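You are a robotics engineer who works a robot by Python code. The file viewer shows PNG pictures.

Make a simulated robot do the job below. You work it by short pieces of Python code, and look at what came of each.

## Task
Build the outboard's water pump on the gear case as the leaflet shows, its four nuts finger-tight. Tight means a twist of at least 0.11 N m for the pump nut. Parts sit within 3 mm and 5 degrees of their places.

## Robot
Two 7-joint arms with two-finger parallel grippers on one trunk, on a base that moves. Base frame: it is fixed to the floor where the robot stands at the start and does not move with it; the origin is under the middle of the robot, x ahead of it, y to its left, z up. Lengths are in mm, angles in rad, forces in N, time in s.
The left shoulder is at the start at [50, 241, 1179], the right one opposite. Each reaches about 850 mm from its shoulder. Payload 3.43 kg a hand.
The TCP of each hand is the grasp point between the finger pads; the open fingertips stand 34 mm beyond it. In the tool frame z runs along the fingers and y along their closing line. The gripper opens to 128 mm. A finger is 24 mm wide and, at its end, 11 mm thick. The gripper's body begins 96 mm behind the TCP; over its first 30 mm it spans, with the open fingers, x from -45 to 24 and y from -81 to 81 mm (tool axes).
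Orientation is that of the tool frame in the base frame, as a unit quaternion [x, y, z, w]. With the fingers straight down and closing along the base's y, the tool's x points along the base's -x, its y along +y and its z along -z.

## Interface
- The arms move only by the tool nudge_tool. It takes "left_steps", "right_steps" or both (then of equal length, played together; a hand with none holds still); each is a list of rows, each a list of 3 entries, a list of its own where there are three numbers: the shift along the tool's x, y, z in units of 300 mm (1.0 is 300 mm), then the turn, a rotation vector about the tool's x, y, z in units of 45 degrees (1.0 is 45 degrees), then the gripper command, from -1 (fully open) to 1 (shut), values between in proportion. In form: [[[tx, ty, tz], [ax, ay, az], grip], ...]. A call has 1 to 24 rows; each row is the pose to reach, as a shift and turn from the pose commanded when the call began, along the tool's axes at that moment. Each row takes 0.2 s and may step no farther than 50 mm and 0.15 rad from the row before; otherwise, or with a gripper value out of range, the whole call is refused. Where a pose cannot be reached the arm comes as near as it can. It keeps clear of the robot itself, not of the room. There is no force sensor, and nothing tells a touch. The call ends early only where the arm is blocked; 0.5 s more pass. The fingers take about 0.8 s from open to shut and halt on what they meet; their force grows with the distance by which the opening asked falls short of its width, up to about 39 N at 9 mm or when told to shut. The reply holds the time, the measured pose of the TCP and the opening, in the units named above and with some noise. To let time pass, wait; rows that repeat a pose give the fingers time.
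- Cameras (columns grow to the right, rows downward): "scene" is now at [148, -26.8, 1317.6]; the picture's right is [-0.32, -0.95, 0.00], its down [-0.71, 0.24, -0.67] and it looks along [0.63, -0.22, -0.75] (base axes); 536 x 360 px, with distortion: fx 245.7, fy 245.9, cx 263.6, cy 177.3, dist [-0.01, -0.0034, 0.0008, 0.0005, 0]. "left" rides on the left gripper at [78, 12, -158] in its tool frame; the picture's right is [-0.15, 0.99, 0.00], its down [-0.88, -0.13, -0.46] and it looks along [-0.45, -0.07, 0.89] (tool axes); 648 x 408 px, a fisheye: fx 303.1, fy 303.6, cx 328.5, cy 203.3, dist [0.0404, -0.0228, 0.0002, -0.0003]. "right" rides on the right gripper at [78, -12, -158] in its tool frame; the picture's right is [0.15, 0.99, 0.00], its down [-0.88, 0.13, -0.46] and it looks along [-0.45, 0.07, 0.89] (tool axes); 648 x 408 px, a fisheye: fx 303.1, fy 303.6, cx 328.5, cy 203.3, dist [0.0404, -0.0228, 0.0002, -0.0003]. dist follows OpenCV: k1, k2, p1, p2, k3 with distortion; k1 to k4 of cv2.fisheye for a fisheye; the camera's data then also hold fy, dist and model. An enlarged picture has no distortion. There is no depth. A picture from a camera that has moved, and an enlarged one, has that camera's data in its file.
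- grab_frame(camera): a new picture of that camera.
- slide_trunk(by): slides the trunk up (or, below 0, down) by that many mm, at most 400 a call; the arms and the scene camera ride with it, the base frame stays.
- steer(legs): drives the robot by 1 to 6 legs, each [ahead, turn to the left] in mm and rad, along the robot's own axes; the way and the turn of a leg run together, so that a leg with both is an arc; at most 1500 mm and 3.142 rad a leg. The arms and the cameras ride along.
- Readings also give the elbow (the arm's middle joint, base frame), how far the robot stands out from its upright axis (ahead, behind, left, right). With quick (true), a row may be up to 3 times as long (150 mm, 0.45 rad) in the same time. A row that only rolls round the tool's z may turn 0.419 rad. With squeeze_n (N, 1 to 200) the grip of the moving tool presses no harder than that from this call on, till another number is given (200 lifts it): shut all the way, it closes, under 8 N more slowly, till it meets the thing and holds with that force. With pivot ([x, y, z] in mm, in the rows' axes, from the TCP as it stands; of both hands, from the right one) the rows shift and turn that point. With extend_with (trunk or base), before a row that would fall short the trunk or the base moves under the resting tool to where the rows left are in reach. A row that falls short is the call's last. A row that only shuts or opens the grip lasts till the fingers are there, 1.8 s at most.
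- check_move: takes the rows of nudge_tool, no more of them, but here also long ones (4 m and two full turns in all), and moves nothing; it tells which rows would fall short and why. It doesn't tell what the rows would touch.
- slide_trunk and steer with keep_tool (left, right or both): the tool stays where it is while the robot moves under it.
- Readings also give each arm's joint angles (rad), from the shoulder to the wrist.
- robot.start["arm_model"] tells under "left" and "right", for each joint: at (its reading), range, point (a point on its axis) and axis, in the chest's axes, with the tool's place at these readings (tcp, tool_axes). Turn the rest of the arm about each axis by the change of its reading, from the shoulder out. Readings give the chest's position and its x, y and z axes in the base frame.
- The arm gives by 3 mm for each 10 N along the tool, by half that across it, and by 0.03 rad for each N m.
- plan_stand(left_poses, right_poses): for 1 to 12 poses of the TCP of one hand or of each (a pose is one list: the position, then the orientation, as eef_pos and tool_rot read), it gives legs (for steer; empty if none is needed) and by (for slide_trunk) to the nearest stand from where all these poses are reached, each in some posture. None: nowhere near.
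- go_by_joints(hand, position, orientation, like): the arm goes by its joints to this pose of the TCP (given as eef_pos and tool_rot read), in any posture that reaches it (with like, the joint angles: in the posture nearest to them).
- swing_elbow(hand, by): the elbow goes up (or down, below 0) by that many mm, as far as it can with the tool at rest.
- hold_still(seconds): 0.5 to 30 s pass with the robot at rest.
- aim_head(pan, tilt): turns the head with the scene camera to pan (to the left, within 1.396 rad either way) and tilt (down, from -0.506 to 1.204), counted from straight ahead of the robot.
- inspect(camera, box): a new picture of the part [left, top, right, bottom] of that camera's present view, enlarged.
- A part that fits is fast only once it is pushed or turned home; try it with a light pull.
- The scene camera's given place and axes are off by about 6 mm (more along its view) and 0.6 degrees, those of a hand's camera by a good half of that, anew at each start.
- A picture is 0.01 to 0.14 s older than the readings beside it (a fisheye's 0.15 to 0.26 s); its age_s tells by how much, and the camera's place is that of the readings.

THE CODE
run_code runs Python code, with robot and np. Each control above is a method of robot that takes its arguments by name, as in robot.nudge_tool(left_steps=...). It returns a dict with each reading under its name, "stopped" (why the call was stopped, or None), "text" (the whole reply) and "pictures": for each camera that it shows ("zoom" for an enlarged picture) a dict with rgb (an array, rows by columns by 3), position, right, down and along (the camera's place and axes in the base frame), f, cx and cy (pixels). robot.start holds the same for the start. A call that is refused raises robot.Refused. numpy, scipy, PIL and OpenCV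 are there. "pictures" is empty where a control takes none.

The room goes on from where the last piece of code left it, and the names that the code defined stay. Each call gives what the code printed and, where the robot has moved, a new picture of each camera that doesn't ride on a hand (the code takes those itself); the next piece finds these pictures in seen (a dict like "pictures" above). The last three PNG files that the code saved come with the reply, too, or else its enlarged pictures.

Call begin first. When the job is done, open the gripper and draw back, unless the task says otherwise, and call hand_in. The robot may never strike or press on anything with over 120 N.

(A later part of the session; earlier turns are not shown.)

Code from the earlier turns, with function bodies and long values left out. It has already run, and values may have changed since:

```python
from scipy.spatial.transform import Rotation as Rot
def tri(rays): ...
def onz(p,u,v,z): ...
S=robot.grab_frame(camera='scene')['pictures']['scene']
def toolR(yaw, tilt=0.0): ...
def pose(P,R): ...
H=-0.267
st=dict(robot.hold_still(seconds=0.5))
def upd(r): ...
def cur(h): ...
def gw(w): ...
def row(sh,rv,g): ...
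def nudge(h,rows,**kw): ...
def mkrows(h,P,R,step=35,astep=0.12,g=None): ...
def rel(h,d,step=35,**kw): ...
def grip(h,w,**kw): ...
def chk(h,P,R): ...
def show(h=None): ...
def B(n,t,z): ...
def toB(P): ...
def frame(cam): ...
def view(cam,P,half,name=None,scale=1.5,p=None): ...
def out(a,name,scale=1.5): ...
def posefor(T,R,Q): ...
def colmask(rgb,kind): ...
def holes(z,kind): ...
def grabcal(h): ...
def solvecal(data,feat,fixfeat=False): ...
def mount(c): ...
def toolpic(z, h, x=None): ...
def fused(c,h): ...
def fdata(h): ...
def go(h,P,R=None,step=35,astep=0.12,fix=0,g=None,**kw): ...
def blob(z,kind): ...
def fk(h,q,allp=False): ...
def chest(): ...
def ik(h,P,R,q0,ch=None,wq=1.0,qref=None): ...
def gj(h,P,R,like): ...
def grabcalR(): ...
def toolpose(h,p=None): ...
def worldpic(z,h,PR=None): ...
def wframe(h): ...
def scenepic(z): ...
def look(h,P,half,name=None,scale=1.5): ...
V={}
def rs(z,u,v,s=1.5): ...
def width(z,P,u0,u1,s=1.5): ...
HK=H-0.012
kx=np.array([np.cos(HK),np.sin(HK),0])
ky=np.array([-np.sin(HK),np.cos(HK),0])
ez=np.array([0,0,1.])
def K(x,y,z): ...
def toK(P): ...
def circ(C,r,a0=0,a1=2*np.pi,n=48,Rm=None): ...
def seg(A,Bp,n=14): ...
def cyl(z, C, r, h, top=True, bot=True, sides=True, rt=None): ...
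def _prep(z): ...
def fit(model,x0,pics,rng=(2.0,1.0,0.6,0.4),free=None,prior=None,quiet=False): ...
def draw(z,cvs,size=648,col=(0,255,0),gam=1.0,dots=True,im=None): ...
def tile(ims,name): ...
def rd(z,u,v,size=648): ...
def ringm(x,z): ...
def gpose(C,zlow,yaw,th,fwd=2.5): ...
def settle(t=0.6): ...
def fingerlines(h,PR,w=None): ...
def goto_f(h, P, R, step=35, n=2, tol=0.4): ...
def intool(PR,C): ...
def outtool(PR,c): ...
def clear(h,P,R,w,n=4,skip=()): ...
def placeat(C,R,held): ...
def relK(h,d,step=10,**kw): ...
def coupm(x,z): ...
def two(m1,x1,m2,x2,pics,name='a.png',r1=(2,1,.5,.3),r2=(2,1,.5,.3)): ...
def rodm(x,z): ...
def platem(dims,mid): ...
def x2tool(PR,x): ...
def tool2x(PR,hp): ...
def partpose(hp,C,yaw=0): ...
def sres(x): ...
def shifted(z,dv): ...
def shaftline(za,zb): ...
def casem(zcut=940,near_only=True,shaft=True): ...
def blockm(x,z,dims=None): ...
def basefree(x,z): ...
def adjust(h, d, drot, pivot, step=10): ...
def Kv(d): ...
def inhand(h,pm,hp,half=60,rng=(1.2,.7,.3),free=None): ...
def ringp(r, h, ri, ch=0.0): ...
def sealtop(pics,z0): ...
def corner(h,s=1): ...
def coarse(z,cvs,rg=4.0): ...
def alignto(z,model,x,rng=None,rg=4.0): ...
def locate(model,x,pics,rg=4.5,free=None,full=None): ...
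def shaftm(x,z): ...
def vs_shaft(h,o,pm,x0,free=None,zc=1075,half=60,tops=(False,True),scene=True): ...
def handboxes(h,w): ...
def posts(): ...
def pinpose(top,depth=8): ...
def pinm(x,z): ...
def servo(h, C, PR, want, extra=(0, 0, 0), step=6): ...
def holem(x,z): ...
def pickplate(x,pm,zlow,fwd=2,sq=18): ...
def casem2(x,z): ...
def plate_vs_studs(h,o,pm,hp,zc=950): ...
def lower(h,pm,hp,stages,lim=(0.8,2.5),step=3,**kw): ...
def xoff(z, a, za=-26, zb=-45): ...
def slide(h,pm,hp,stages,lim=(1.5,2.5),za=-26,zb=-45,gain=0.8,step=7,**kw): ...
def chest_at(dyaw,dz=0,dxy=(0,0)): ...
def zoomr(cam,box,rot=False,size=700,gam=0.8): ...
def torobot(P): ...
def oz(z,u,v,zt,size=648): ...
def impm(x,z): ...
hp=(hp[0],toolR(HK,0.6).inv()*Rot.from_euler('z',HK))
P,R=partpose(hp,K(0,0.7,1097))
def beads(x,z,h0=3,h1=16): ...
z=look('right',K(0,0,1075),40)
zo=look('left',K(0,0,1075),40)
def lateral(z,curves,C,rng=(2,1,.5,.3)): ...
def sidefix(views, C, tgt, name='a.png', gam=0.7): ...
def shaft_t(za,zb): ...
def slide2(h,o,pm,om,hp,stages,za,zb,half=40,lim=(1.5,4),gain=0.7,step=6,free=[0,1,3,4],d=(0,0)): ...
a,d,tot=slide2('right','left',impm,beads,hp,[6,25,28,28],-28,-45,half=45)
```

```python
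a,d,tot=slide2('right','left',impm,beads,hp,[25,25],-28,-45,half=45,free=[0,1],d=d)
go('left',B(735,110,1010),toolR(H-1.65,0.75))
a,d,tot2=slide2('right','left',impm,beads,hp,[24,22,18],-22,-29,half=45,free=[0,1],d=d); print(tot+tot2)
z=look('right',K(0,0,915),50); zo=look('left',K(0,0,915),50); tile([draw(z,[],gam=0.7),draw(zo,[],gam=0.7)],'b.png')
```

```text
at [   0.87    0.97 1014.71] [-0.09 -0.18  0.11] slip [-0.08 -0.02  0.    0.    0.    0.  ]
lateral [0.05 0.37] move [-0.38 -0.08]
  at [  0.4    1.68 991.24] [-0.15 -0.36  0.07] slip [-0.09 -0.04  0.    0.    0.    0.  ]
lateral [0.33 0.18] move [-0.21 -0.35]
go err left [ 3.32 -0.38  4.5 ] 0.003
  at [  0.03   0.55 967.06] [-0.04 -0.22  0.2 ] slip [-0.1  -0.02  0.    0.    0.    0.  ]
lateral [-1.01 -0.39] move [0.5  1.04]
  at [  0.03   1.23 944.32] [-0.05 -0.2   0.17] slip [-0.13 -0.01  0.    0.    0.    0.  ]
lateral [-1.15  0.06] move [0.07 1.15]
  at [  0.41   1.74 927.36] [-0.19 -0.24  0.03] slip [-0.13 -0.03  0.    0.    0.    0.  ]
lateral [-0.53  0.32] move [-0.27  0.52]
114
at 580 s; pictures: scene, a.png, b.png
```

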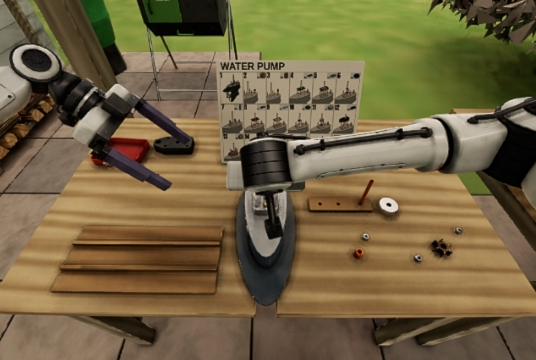

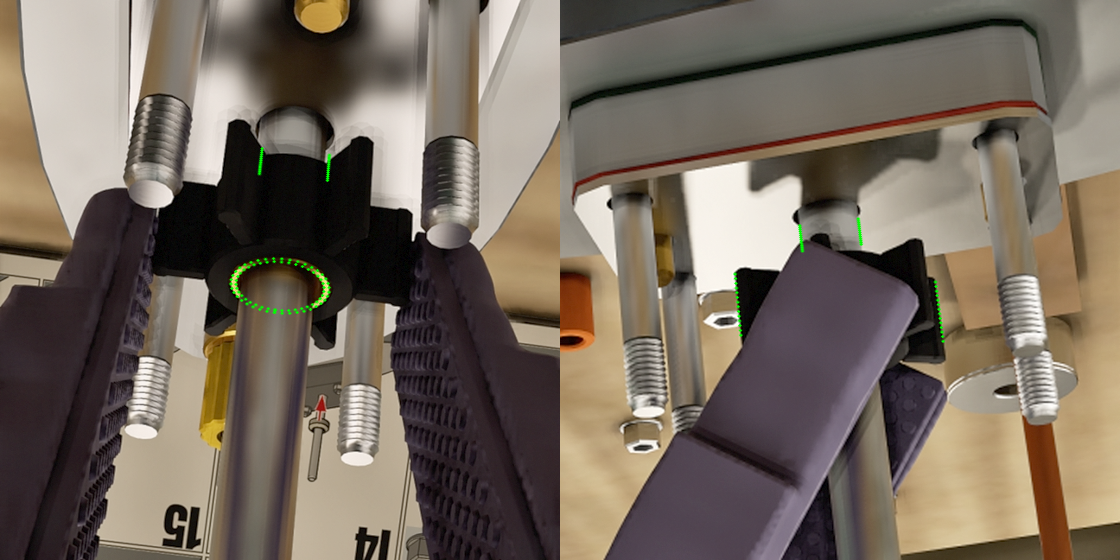

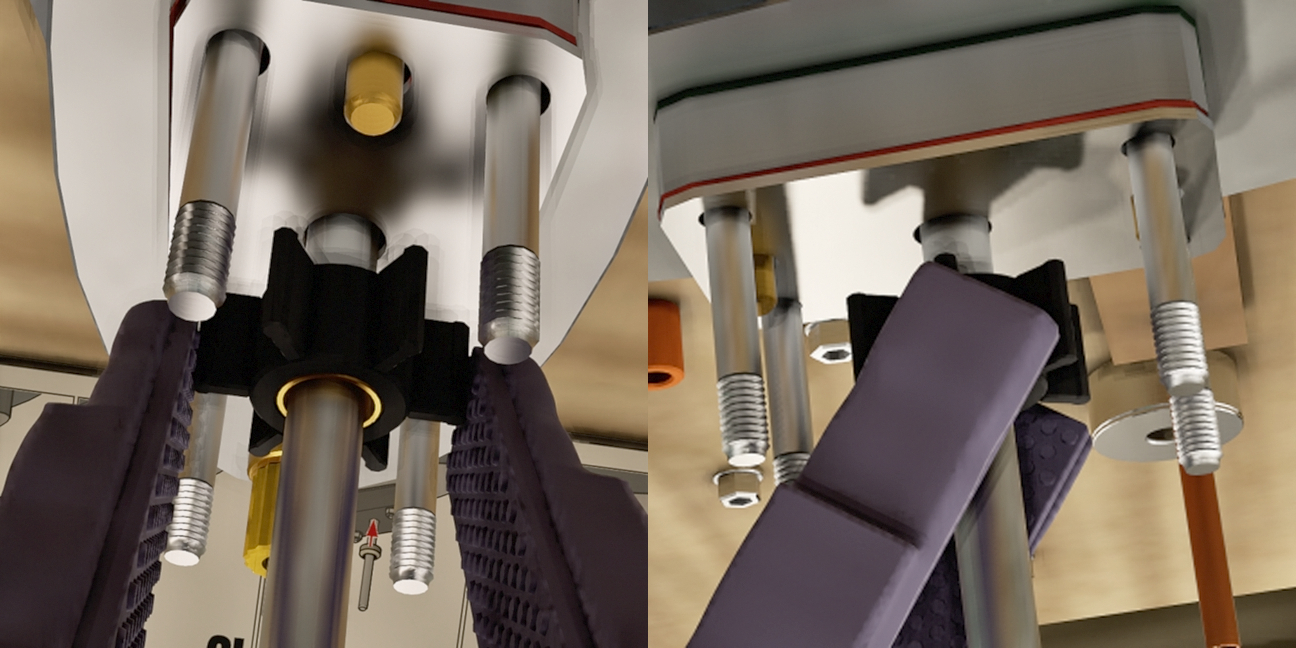

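```python
relK('right',[0.3,-0.8,-11],step=3); settle(0.5); zo0=look('left',K(0,0,910),50)
print(grip('right',54)); settle(0.5); relK('right',[-5,0,50],step=10); relK('right',[-50,0,20],step=15); settle()
z=look('right',K(0,0,910),45); zo=look('left',K(0,0,910),50)
a=locate(impm,[*K(0,0.5,914),0,0,0],[z],free=[0,1]); print(toK(a[:3]))
tile([draw(zo0,[],gam=0.7,size=560),draw(z,impm(a,z)+beads(a,z),gam=0.7,size=560),draw(zo,beads(a,zo)+impm(a,zo),gam=0.7,size=560)],'a.png')
```

```text
53.8
  fit median res 0.08, used 0.70
[ -1.93   0.92 914.  ]
at 586 s; pictures: scene, a.png
```

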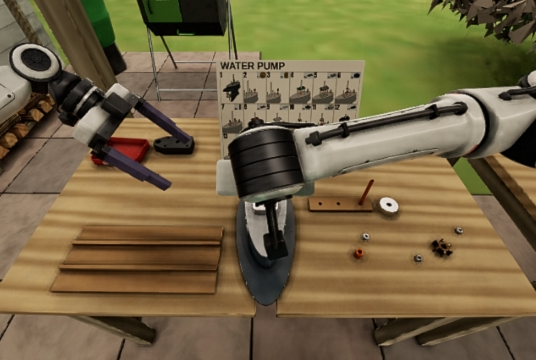

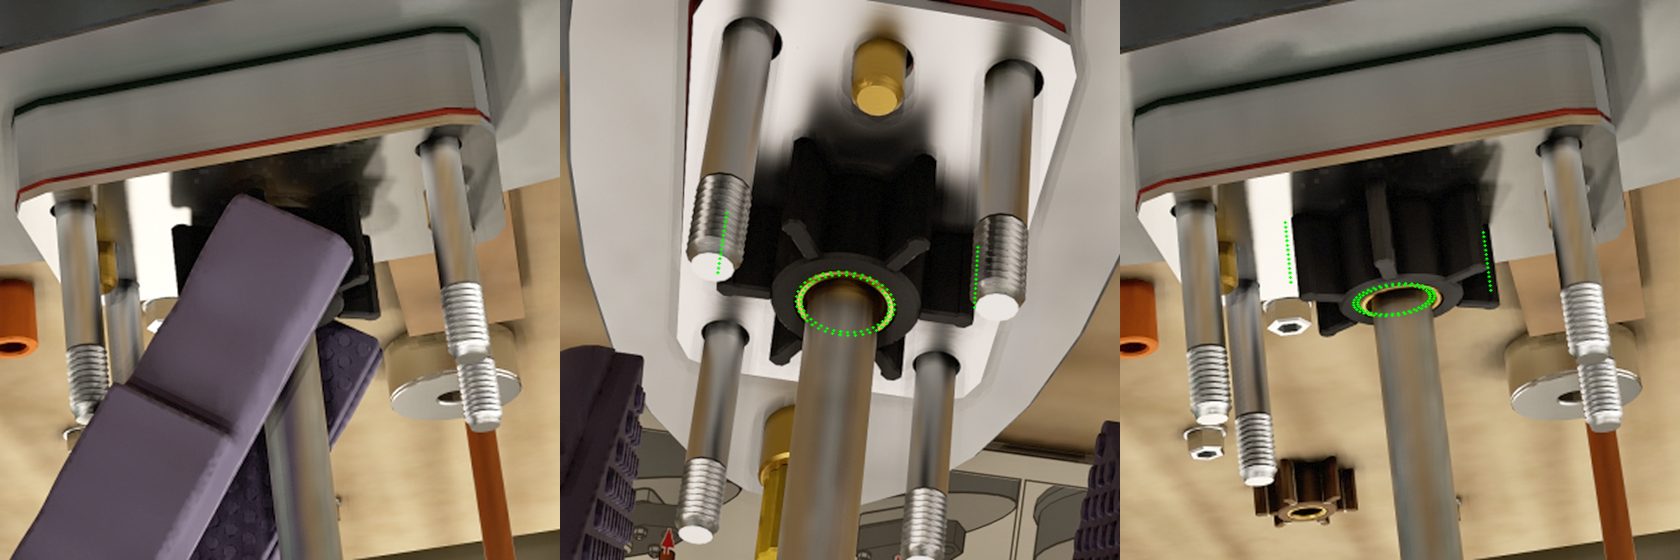

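```python
s=wframe('scene'); cu=onz(s,389,203,821); print(toB(cu), toB(onz(V['l2'],534/1.5,644/1.5,821)))
cu=onz(V['l2'],534/1.5,644/1.5,821)
go('right',B(640,-250,1040),toolR(H+0.3,0.6),g=gw(72)); go('right',B(700,-450,1020),toolR(H+1.0,0.6))
yc=H+1.45
P,R=gpose(cu,806,yc,0.6,fwd=2); print(chk('right',P,R),clear('right',P,R,72,n=2))
go('right',P+[0,0,110],R); print(goto_f('right',P+[0,0,35],R,n=1,step=20)); settle()
z=look('right',cu,50)
def cupfree(x,z): return cyl(z,x[:3],x[3],x[4])+[circ(x[:3],x[5])]
out(draw(z,cupfree([*cu,25,21,7],z)+fingerlines('right',z['tool']),size=800),'a.png',1); show('right')
```

```text
[ 746.22 -434.96  821.  ] [ 739.93 -439.65  821.  ]
go err right [-1.27  1.34  7.6 ] 0.009
every row is in reach [(59.6, 'tube', 'tip-1'), (61.1, 'tube', 'tip+1')]
(array([-3.52, -1.42,  1.44]), array([-0.08, -0.49, -0.09]))
right [590.4, -630.8, 876.4] [-0.532, 0.793, 0.16, 0.249] w 71.8 j [1.26, 1.042, -1.604, 1.112, 2.206, -1.173, -1.613] elb [266.0, -680.4, 1172.6]
base [180.7, -142.1, -0.264] chest [185.3, -143.0, 1226.1] t 592.4
at 592 s; pictures: scene, a.png
```

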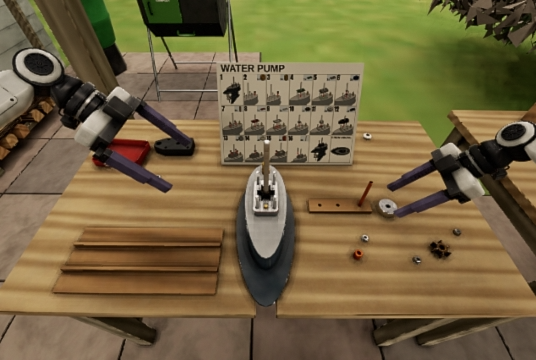

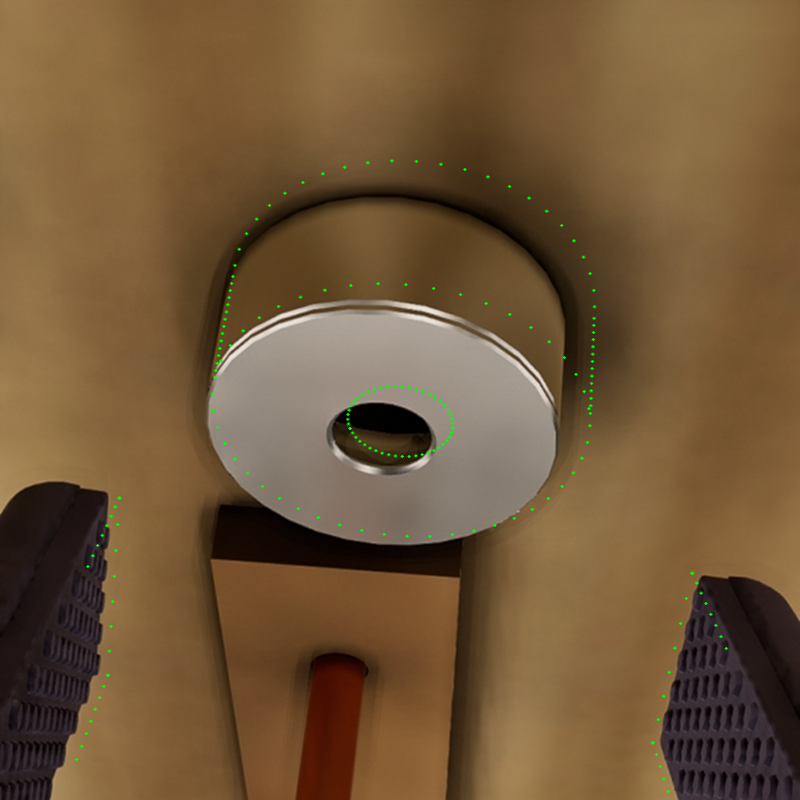

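```python
print(tri([rd(z,382,437,800),rs(V['l2'],534,644)]))
cu=oz(z,382,437,820.5,800)
def cupf2(x,z):
    C=np.array([x[0],x[1],800+x[2]]); d=z['position']-C; az=np.arctan2(d[1],d[0])
    return cyl(z,C-1.5*ez,x[3],x[2]-1.5,top=False)+[circ(C-0.5*ez,x[3],az+1.7,az+2*np.pi-1.7,24),circ(C,x[4])]
x=fit(cupf2,[cu[0],cu[1],20.5,23.5,7.2],[z],rng=(2,1,.5,.3)); print(toB([x[0],x[1],800+x[2]]),x[2:])
out(draw(z,cupf2(x,z),size=800),'a.png',1)
```

```text
(array([ 599.33, -617.68,  822.09]), [1.17, 1.17])
  fit median res 0.03, used 0.89
[ 742.62 -434.46  819.19] [19.19 24.04  6.75]
at 592 s; pictures: a.png
```

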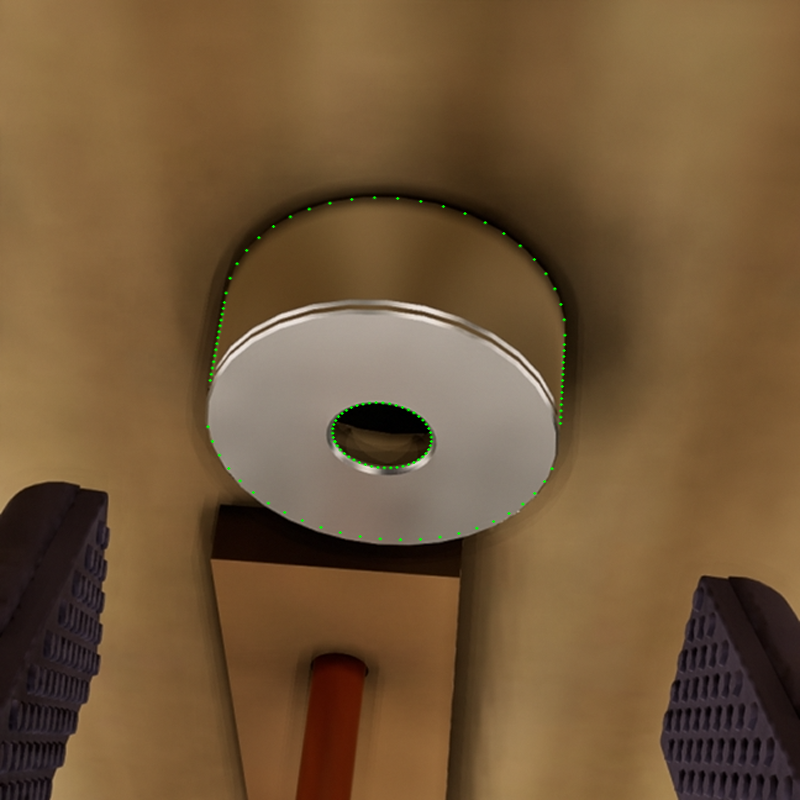

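```python
def cupm(x,z):
    Rm=(Rot.from_euler('z',HK)*Rot.from_rotvec(np.array(x[3:6])/50)).as_matrix(); C=np.array(x[:3])
    dd=Rm.T@(z['position']-C); az=np.arctan2(dd[1],dd[0])
    cv=[circ([0,0,-20.2],24,az-1.1,az+1.1,30),circ([0,0,0],23.6,az+2.0,az+2*np.pi-2.0,30),circ([0,0,0],7.35)]
    return [C+c@Rm.T for c in cv]
def cupside(x,z): return cyl(z,np.array(x[:3])-2*ez,24,17,top=False,bot=False)
cu=oz(z,382,437.5,820.3,800); P,R=gpose(cu,805,yc,0.6,fwd=1.5); want=R.inv().apply(cu-P)
print(servo('right',cu,z['tool'],want,[0,0,8],step=10)); settle()
z=look('right',cu,45); x=locate(cupm,[*cu,0,0,0],[z],free=[0,1]); print(intool(z['tool'],x[:3]),want)
print(servo('right',x[:3],z['tool'],want,step=4)); print(grip('right',0,squeeze_n=25)); settle()
z0=look('right',cu,40); x0=locate(cupm,[*cu,0,0,0],[z0],free=[0,1]); hp=x2tool(z0['tool'],x0); print(hp[0])
rel('right',[0,0,10],step=4); rel('right',[0,0,40],step=15); settle()
a,sl,z=inhand('right',cupm,hp,half=40,free=[0,1,3,4])
tile([draw(z0,cupm(x0,z0)),draw(z,cupm(a,z))],'b.png')
hp=(hp[0],toolR(HK,0.6).inv()*Rot.from_euler('z',HK))
go('right',B(720,-450,1020),R); go('right',B(680,-350,1130),toolR(H+0.3,0.6))
go('left',B(735,110,1110),toolR(H-1.65,0.75))
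P,R=partpose(hp,K(0,0.7,1100)); print([clear('right',partpose(hp,K(0,0,zt))[0],R,47,n=2) for zt in(925,917)])
go('right',B(700,-200,1138),R); go('right',P+[0,0,12],R,step=25); print(goto_f('right',P,R,step=10,n=1)); settle(); show()
z=look('right',K(0,0,1075),45); zo=look('left',K(0,0,1075),45)
a=fit(cupm,tool2x(z['tool'],hp),[z],free=[0,1],rng=(.7,.3))
d=sidefix([(z,cupm(a,z)),(zo,cupside(a,zo))],a[:3],shaft_t(1062,1035)); print(toK(a[:3]))
```

```text
[  7.09   5.27 -29.53]
  fit median res 0.04, used 0.96
[ 5.6   1.09 28.32] [ 2.12  0.   22.22]
[-0.72  0.92 -7.01]
46.9
  fit median res 0.08, used 0.97
[ 2.2  -0.33 20.92]
  at [  26.94 -331.7   871.11] [-0.53  0.31  0.02] slip [ 0.18  0.2   0.   -0.59  0.35  0.  ]
[[(6.9, 'stud-1-1', 'fin-1'), (7.1, 'stud-1+1', 'fin+1')], [(2.7, 'stud-1-1', 'fin-1'), (3.1, 'stud-1+1', 'fin+1')]]
(array([ 0.11, -0.07,  0.46]), array([-0.05,  0.08,  0.44]))
left [733.8, -86.0, 1108.3] [0.76, 0.536, -0.3, 0.212] w 128.0 j [1.339, 0.848, -1.004, 1.382, 2.023, -1.59, -1.072] elb [563.2, 236.0, 1182.1]
right [660.5, -283.8, 1118.8] [0.129, 0.947, -0.04, 0.292] w 46.9 j [1.88, 0.29, -1.595, 1.85, 1.272, -1.552, 1.573] elb [430.6, -530.1, 1313.4]
base [180.7, -142.1, -0.264] chest [184.9, -143.3, 1221.0] t 609.8
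  fit median res 0.04, used 0.92
lateral [-0.07  2.09] move [-2.11 -0.09]
[  -0.35    0.9  1100.19]
at 610 s; pictures: scene, b.png, a.png
```

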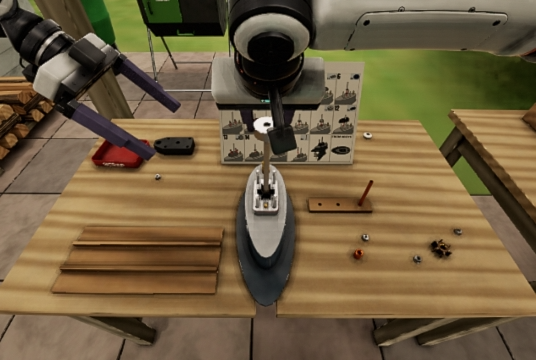

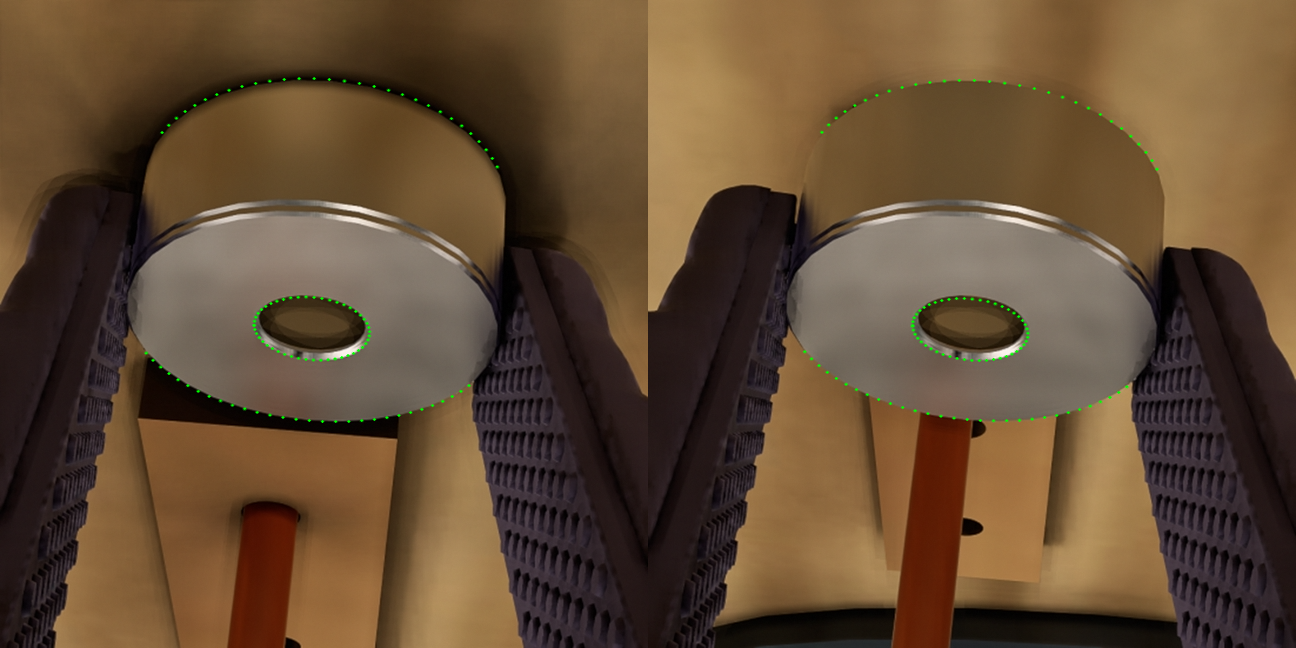

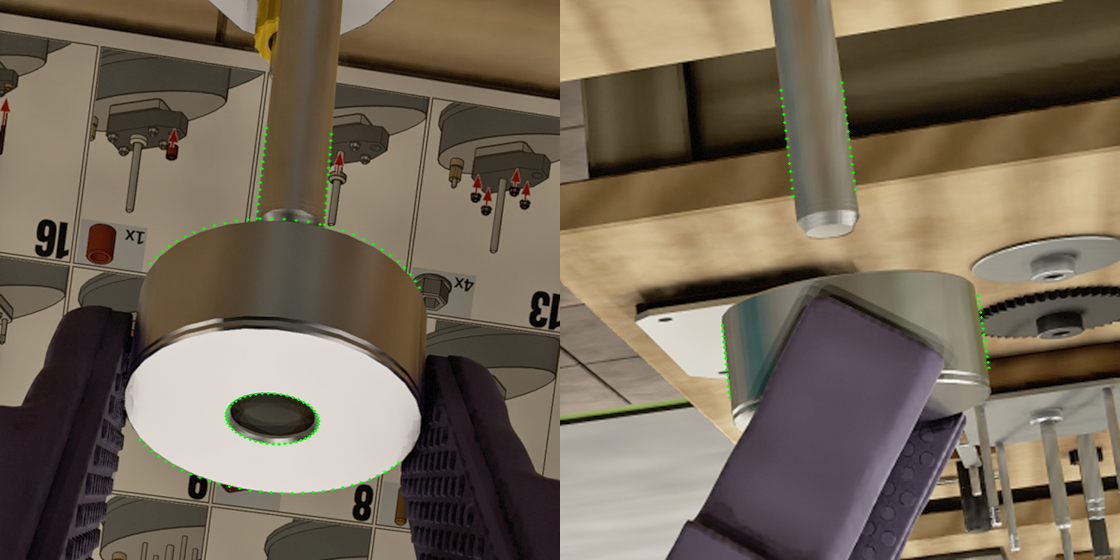

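```python
a,d,tot=slide2('right','left',cupm,cupside,hp,[27],-38,-56,half=55,free=[0,1],d=d,gain=1.0)
```

```text
at [  -0.39    2.47 1073.02] [-0.05  0.04  0.37] slip [-0.39  0.05  0.    0.    0.    0.  ]
lateral [1.74 1.58] move [-1.76 -1.88]
at 612 s; pictures: scene, a.png
```

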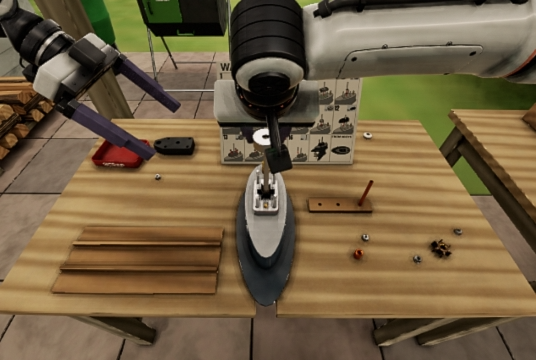

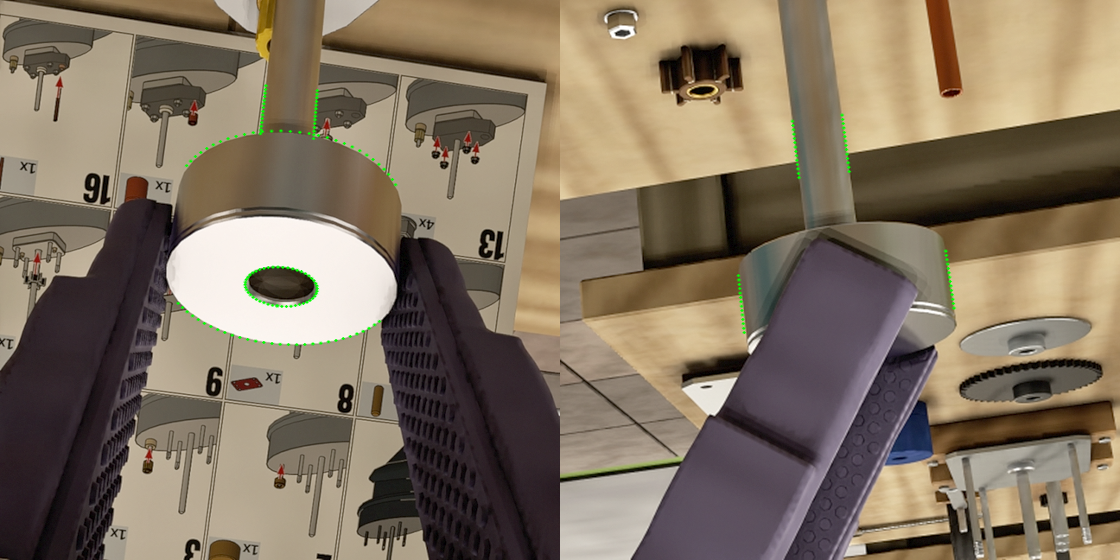

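```python
for i in range(3):
    a,d,tot=slide2('right','left',cupm,cupside,hp,[1],-38,-56,half=55,free=[0,1],d=d,gain=0.9)
    if np.linalg.norm(d)<0.5: break
show('right')
```

```text
at [  -0.24    2.38 1073.41] [-0.09 -0.04  0.35] slip [-0.4   0.06  0.    0.    0.    0.  ]
lateral [1.75 1.79] move [-1.97 -1.9 ]
right [660.2, -283.2, 1091.4] [0.129, 0.946, -0.041, 0.293] w 46.9 j [1.831, 0.284, -1.63, 1.868, 1.215, -1.527, 1.609] elb [435.2, -531.6, 1298.6]
base [180.7, -142.1, -0.264] chest [184.9, -143.3, 1221.0] t 613.5
at 614 s; pictures: scene, a.png
```

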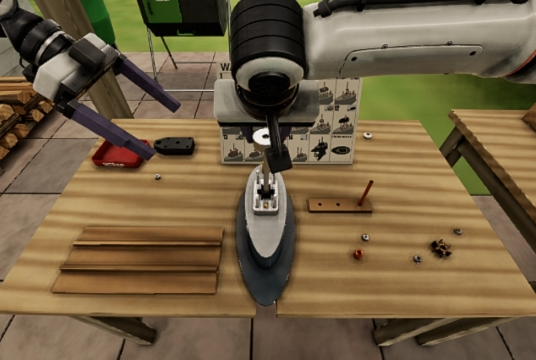

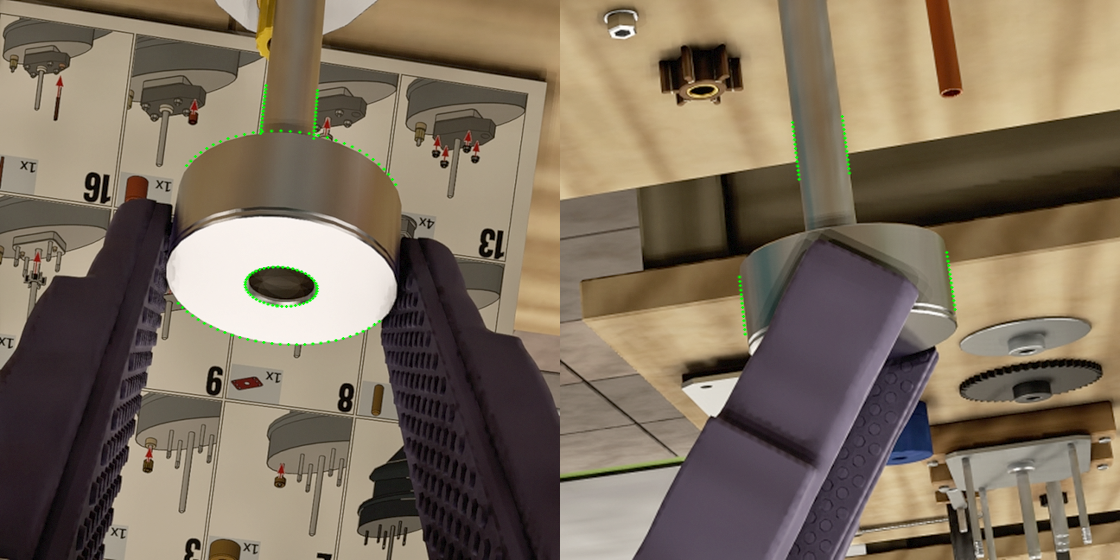

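```python
d=np.array([-1.9,-1.9])
for i in range(3):
    a,d,tot=slide2('right','left',cupm,cupside,hp,[0.5],-38,-56,half=55,free=[0,1],d=d,gain=0.9)
    if np.linalg.norm(d)<0.5: break
show('right')
```

```text
at [  -1.15    1.4  1073.23] [-0.08  0.03  0.35] slip [-0.39  0.04  0.    0.    0.    0.  ]
lateral [0.29 0.22] move [-0.25 -0.3 ]
right [659.7, -282.7, 1091.2] [0.13, 0.947, -0.041, 0.292] w 46.9 j [1.831, 0.29, -1.63, 1.878, 1.215, -1.531, 1.613] elb [438.1, -530.8, 1299.4]
base [180.7, -142.1, -0.264] chest [184.9, -143.3, 1221.0] t 614.6
at 615 s; pictures: scene, a.png
```

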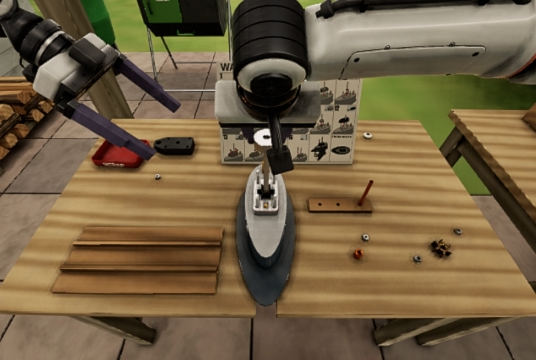

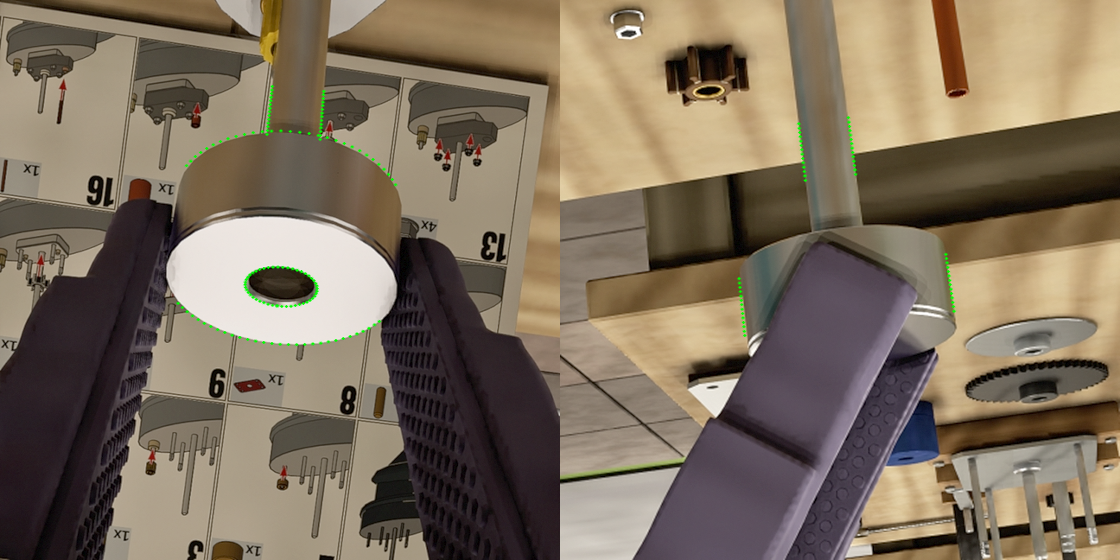

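```python
relK('right',[-0.2,-0.2,-4],step=2); relK('right',[0,0,-10],step=2.5)
a,d,tot=slide2('right','left',cupm,cupside,hp,[2,18,20,20],-38,-56,half=55,free=[0,1],step=5); print(tot)
go('left',B(735,110,1010),toolR(H-1.65,0.75))
a,d,tot=slide2('right','left',cupm,cupside,hp,[20,20,19],45,27,half=55,free=[0,1],step=5,d=d); print(tot)
```

```text
at [  -2.06   -0.62 1056.56] [-0.12 -0.03  0.36] slip [-0.39  0.05  0.    0.    0.    0.  ]
lateral [-0.86  0.61] move [-0.54  0.83]
  at [  -0.59    0.88 1037.04] [-0.08  0.03  0.31] slip [-0.27 -0.01  0.    0.    0.    0.  ]
lateral [0.43 0.65] move [-0.69 -0.48]
  at [  -2.8     0.26 1018.96] [-0.05 -0.19  0.38] slip [-0.35  0.03  0.    0.    0.    0.  ]
lateral [-0.22 -1.13] move [1.17 0.3 ]
  at [ -2.67   0.08 997.46] [-0.11  0.03  0.34] slip [-0.44  0.04  0.    0.    0.    0.  ]
lateral [-0.27 -0.64] move [0.68 0.32]
60
  at [ -0.76   1.68 977.98] [-0.05  0.08  0.34] slip [-0.25 -0.04  0.    0.    0.    0.  ]
lateral [0.8  0.12] move [-0.21 -0.81]
  at [ -0.36   0.43 958.  ] [-0.04  0.13  0.32] slip [-0.16 -0.06  0.    0.    0.    0.  ]
lateral [-0.19 -0.16] move [0.18 0.21]
  at [ -0.61   0.14 940.11] [-0.02  0.1   0.33] slip [-0.15 -0.06  0.    0.    0.    0.  ]
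lateral [-0.6   0.19] move [-0.13  0.59]
59
at 630 s; pictures: scene, a.png
```

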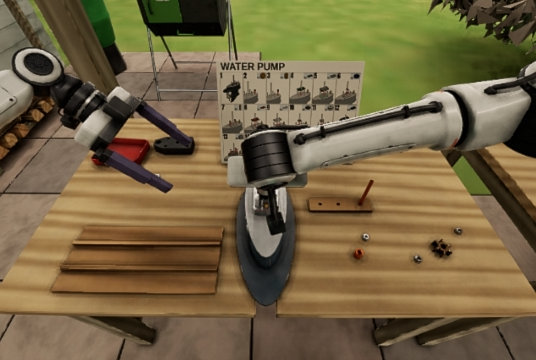

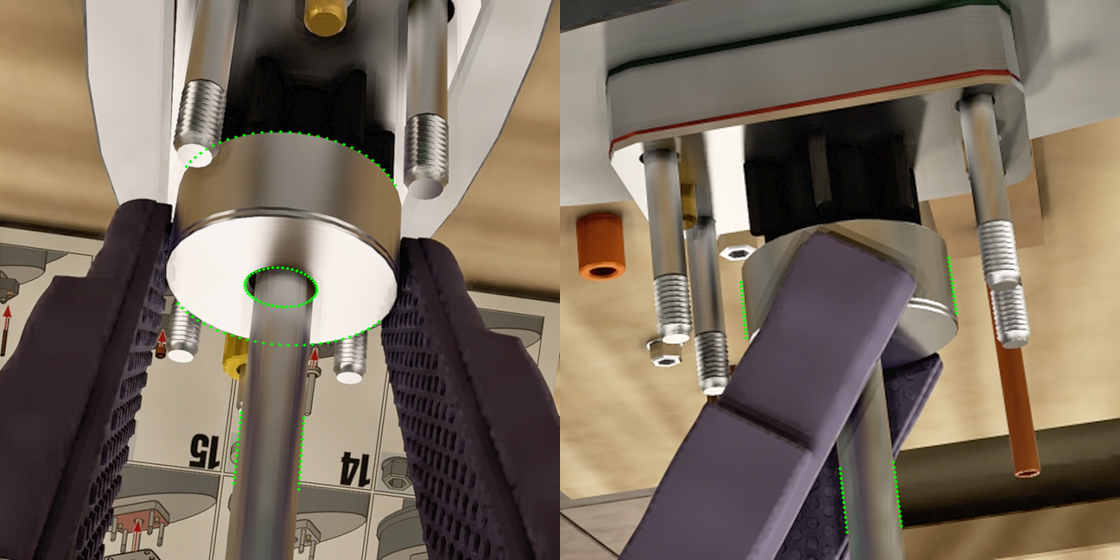

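```python
a,d,tot=slide2('right','left',cupm,cupside,hp,[3,7,6,6],45,27,half=55,free=[0,1],step=2,d=d,lim=(1.0,4)); print(tot)
```

```text
at [ -0.41   0.59 937.11] [-0.07  0.1   0.33] slip [-0.17 -0.08  0.    0.    0.    0.  ]
lateral [ 0.2  -0.05] move [ 0.03 -0.19]
  at [ -1.62   0.36 929.81] [-0.08  0.    0.39] slip [-0.18 -0.04  0.    0.    0.    0.  ]
lateral [ 0.32 -0.22] move [ 0.19 -0.31]
  at [ -0.36  -0.28 923.76] [-0.09  0.02  0.38] slip [-0.21 -0.05  0.    0.    0.    0.  ]
lateral [-0.91 -0.04] move [0.13 0.92]
  at [ -0.97   1.71 917.25] [-0.13  0.05  0.33] slip [-0.13 -0.1   0.    0.    0.    0.  ]
lateral [0.45 0.52] move [-0.58 -0.49]
22
at 636 s; pictures: scene, a.png
```

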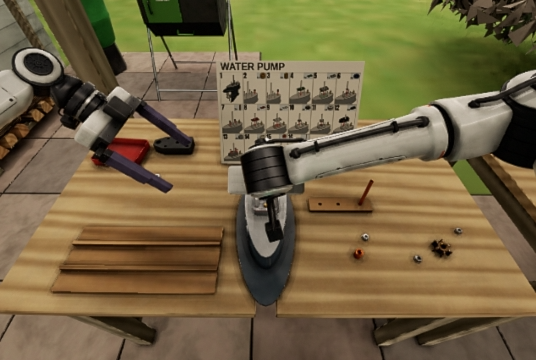

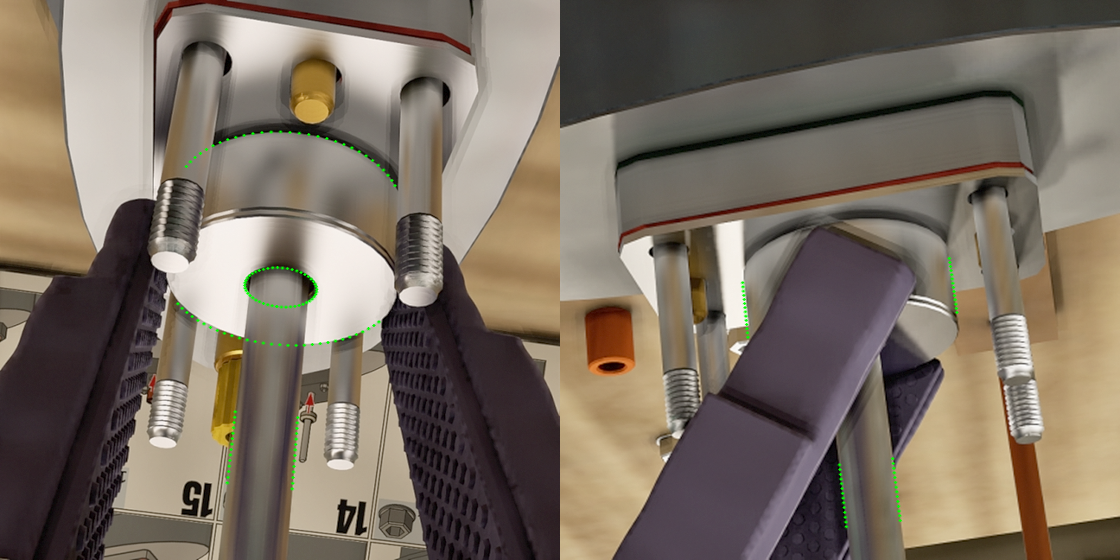

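```python
relK('right',[-0.2,-0.2,-2.5],step=1); print(grip('right',58)); settle(0.5); relK('right',[-5,0,50],step=10); relK('right',[-50,0,20],step=15); settle()
z=look('right',K(0,0,910),45); zo=look('left',K(0,0,910),50)
a=locate(cupm,[*K(0,0.5,916.3),0,0,0],[z,zo],free=[0,1,2]); print(toK(a[:3]))
tile([draw(z,cupm(a,z),size=560),draw(zo,cupm(a,zo),size=560)],'a.png')
go('right',B(560,-330,1100),toolR(H,0.3))
S0=scenepic(S)
print('feet',toB(onz(S0,170,299,0)),toB(onz(S0,384,284,0)))
R=toolR(H,0.5); go('left',B(780,200,1000),R); settle()
ho=onz(wframe('scene'),178,146,828); print(toB(ho))
V['h1']=look('left',ho,95); V['h1f']=wframe('left'); out(V['h1']['rgb'],'b.png',1.5); V['hs']=look('scene',ho,100,'c.png',2)
```

```text
57.8
  fit median res 0.10, used 0.80
[  0.12   1.21 916.43]
feet [537.61 451.83   0.  ] [ 531.68 -650.56    0.  ]
[982.24 190.22 828.  ]
at 647 s; pictures: scene, a.png, b.png, c.png
```

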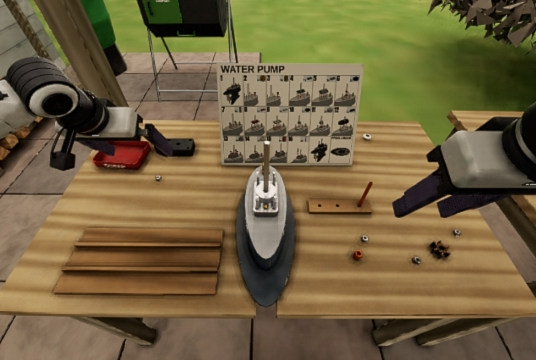

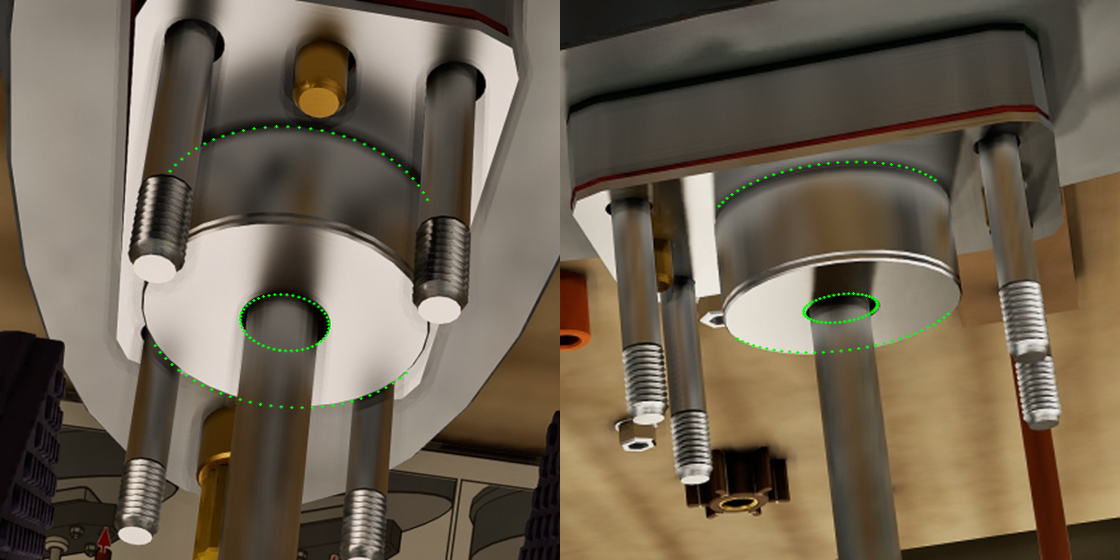

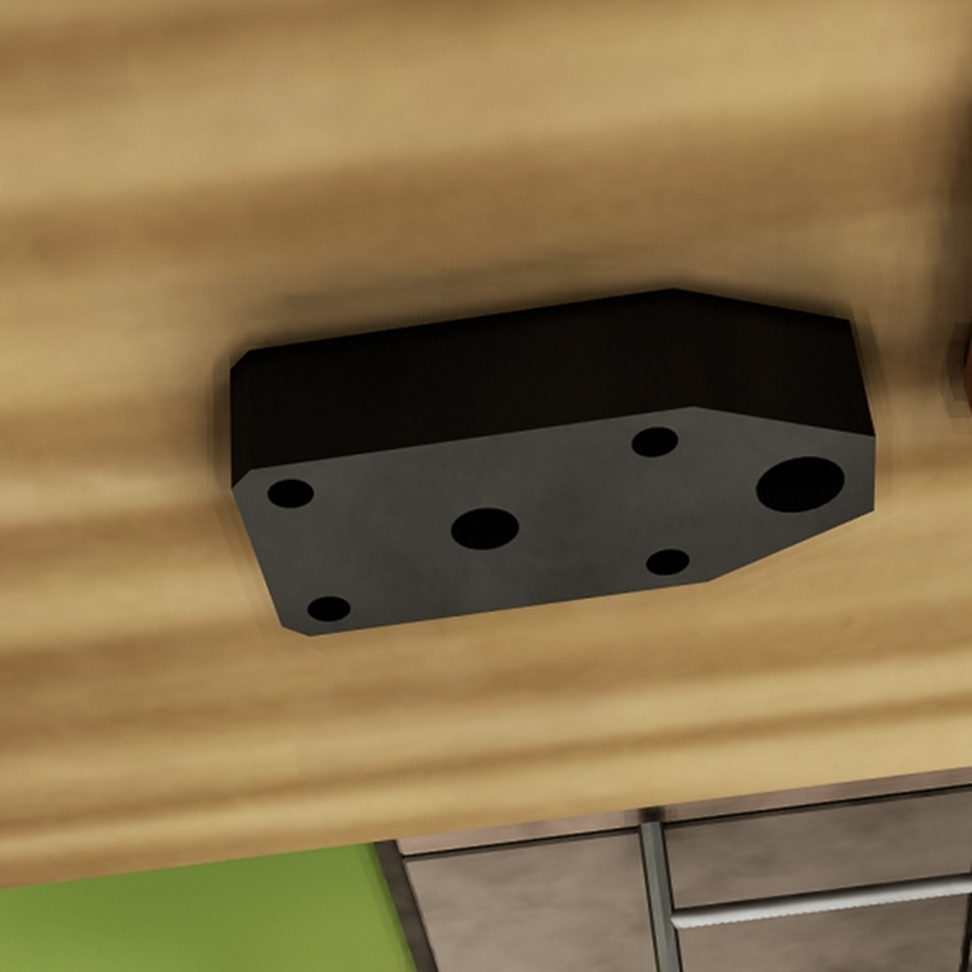

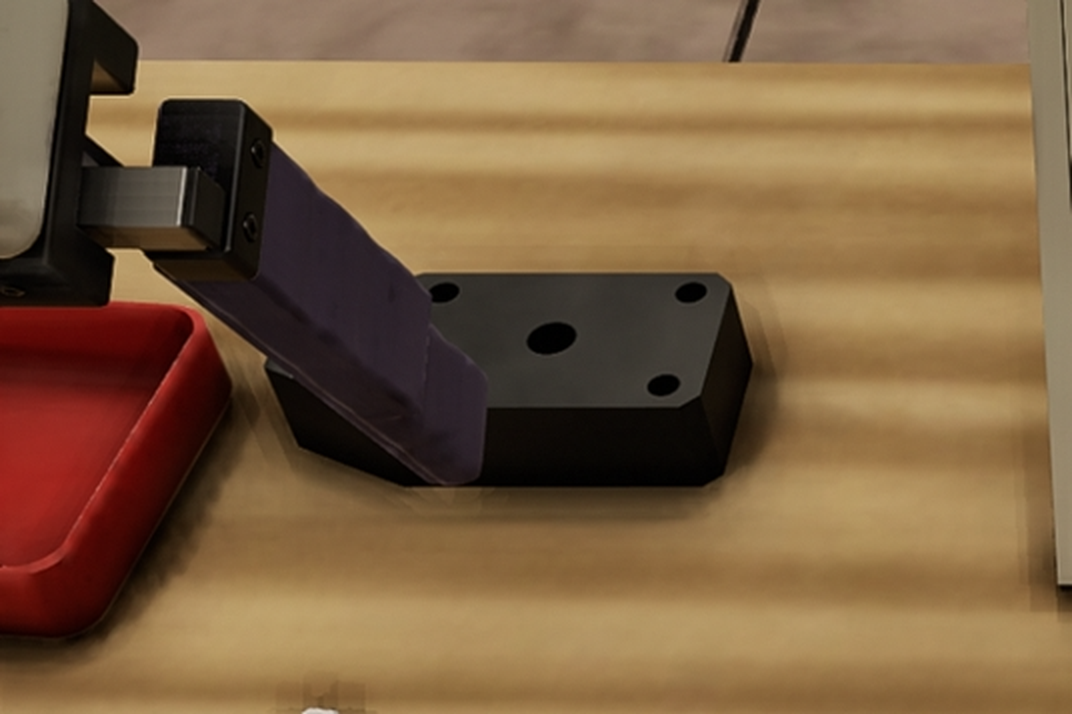

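```python
z=V['h1']
def o15(z,u,v,zt):
    o,dv=rs(z,u,v); return o+dv*(zt-o[2])/dv[2]
for pair in [((250,350),(250,469)),((675,288),(693,406)),((849,320),(875,436))]:
    F=o15(z,*pair[0],800); o,dv=rs(z,*pair[1]); T=o+dv*((F-o)[:2]@dv[:2])/(dv[:2]@dv[:2]); print(toB(F),toB(T))
print(toB(tri([rs(z,485,528),rs(V['hs'],551,338,2)])[0]))
zt=830; Hc=o15(z,485,528,zt); print(toB(Hc))
for nm,uv in dict(h1=(290.5,493),h2=(329,608.5),h3=(655,441),h4=(667.5,562),nose=(800,484),c1=(232,489),c2=(250,469),c3=(693,406),c4=(875,436),c5=(874,511),c6=(710,581),c7=(310,636),c8=(283,627),nl=(756,488),nr=(845,480),cl=(451,530),cr=(519,526)).items():
    print(nm,toB(o15(z,*uv,zt))-toB(Hc))
def chest_B(n,t,hd,zc): return B(n,t,zc),Rot.from_euler('z',H+hd).as_matrix()
Cg=Hc+B(0,15,0)
for n_,t_,hd in[(217,-91,-0.5),(250,-91,-0.6),(250,30,-0.7),(245,130,-0.75),(245,130,-0.6)]:
    for th in(0.35,0.5):
        P,R=gpose(Cg,808,H-np.pi/2,th); q,e=ik('left',P,R,np.array([1.3,0.8,-1.2,0.9,1.8,-1.4,-1.2]),ch=chest_B(n_,t_,hd,1130)); print(n_,t_,hd,th,q,round(e,1))
```

```text
[960.06 146.9  800.  ] [959.99 146.6  830.8 ]
[959.62 233.25 800.  ] [959.63 233.09 830.68]
[976.42 267.95 800.  ] [976.4  268.11 830.71]
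[986.78 189.28 833.14]
[989.98 188.91 830.  ]
h1 [-19.91 -36.35   0.  ]
h2 [ 20.76 -36.36   0.  ]
h3 [-20.51  36.29   0.  ]
h4 [20.26 36.21  0.  ]
nose [-0.47 64.39  0.  ]
c1 [-23.65 -47.32   0.  ]
c2 [-29.   -42.52   0.  ]
c3 [-29.52  44.23   0.  ]
c4 [-12.68  79.33   0.  ]
c5 [12.03 79.49  0.  ]
c6 [29.21 44.77  0.  ]
c7 [ 29.98 -42.3    0.  ]
c8 [ 25.29 -47.29   0.  ]
nl [-1.11 55.51  0.  ]
nr [ 0.22 73.48  0.  ]
cl [-0.87 -6.91  0.  ]
cr [0.87 6.91 0.  ]
217 -91 -0.5 0.35 [ 1.39  0.86 -1.2   0.13  1.66 -1.49 -1.82] 22.4
217 -91 -0.5 0.5 [ 1.35  0.91 -1.19  0.13  1.82 -1.5  -1.88] 31.3
250 -91 -0.6 0.35 [ 1.25  1.16 -1.2   0.46  1.8  -1.54 -1.71] 0.0
250 -91 -0.6 0.5 [ 1.27  1.06 -1.04  0.13  1.75 -1.62 -1.93] 5.0
250 30 -0.7 0.35 [ 1.15  1.34 -1.23  0.95  1.88 -1.36 -1.33] 0.0
250 30 -0.7 0.5 [ 1.07  1.36 -1.2   0.87  2.07 -1.35 -1.48] 0.0
245 130 -0.75 0.35 [ 1.18  1.28 -1.23  1.05  1.81 -1.32 -1.12] 0.0
245 130 -0.75 0.5 [ 1.1   1.32 -1.2   1.02  2.   -1.25 -1.26] 0.0
245 130 -0.6 0.35 [ 1.28  0.98 -1.24  0.86  1.71 -1.38 -1.15] 0.0
245 130 -0.6 0.5 [ 1.2   1.03 -1.17  0.84  1.85 -1.34 -1.27] 0.0
at 647 s; pictures: none, as the robot has not moved
```

```python
go('left',B(600,230,1180),toolR(H,0.45),g=gw(80)); go('right',B(520,-380,1180),toolR(H,0.45)); show(); print(st['stands out'])
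def drive(n,t,hd,back=False):
    x,y,h0=st['robot x, y, heading']; d=B(n,t,0)[:2]-[x,y]; a=np.arctan2(d[1],d[0])+(np.pi if back else 0); w=lambda u:float((u+np.pi)%(2*np.pi)-np.pi)
    r=upd(robot.steer(legs=[[0,w(a-h0)],[float(np.linalg.norm(d))*(-1 if back else 1),0],[0,w(H+hd-a)]]))
    x,y,h0=st['robot x, y, heading']; print('at',toB([x,y,0]),h0-H); return r
drive(252,-20,-0.62); r=upd(robot.aim_head(pan=0.7,tilt=0.7)); show(); print(toB(cur('left')[0]),toB(cur('right')[0]))
```

```text
left [639.0, 61.6, 1178.5] [0.128, 0.967, -0.03, 0.219] w 80.2 j [1.588, 1.314, -0.929, 2.272, 1.635, -1.81, 0.934] elb [464.4, 336.1, 1243.7]
right [403.2, -505.9, 1182.0] [0.128, 0.967, -0.031, 0.22] w 57.8 j [2.107, 1.428, -1.269, 2.499, 1.894, -1.794, 1.108] elb [139.9, -695.7, 1269.8]
base [180.7, -142.1, -0.264] chest [184.8, -143.3, 1229.6] t 650.6
[411.0, 280.0, 604.0, 607.0]
at [255.06 -20.53   0.  ] -0.577
left [734.6, -166.0, 1177.8] [0.399, 0.89, -0.091, 0.201] w 80.2 j [1.587, 1.314, -0.929, 2.272, 1.634, -1.81, 0.934] elb [738.4, 161.8, 1243.6]
right [227.5, -509.7, 1182.3] [0.399, 0.889, -0.093, 0.202] w 57.8 j [2.101, 1.426, -1.265, 2.501, 1.892, -1.794, 1.114] elb [-97.8, -526.2, 1266.6]
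base [240.6, -87.1, -0.844] chest [242.8, -87.9, 1230.2] t 659.7
[ 752.37   33.7  1177.8 ] [ 353.92 -431.62 1182.3 ]
at 660 s; pictures: scene
```

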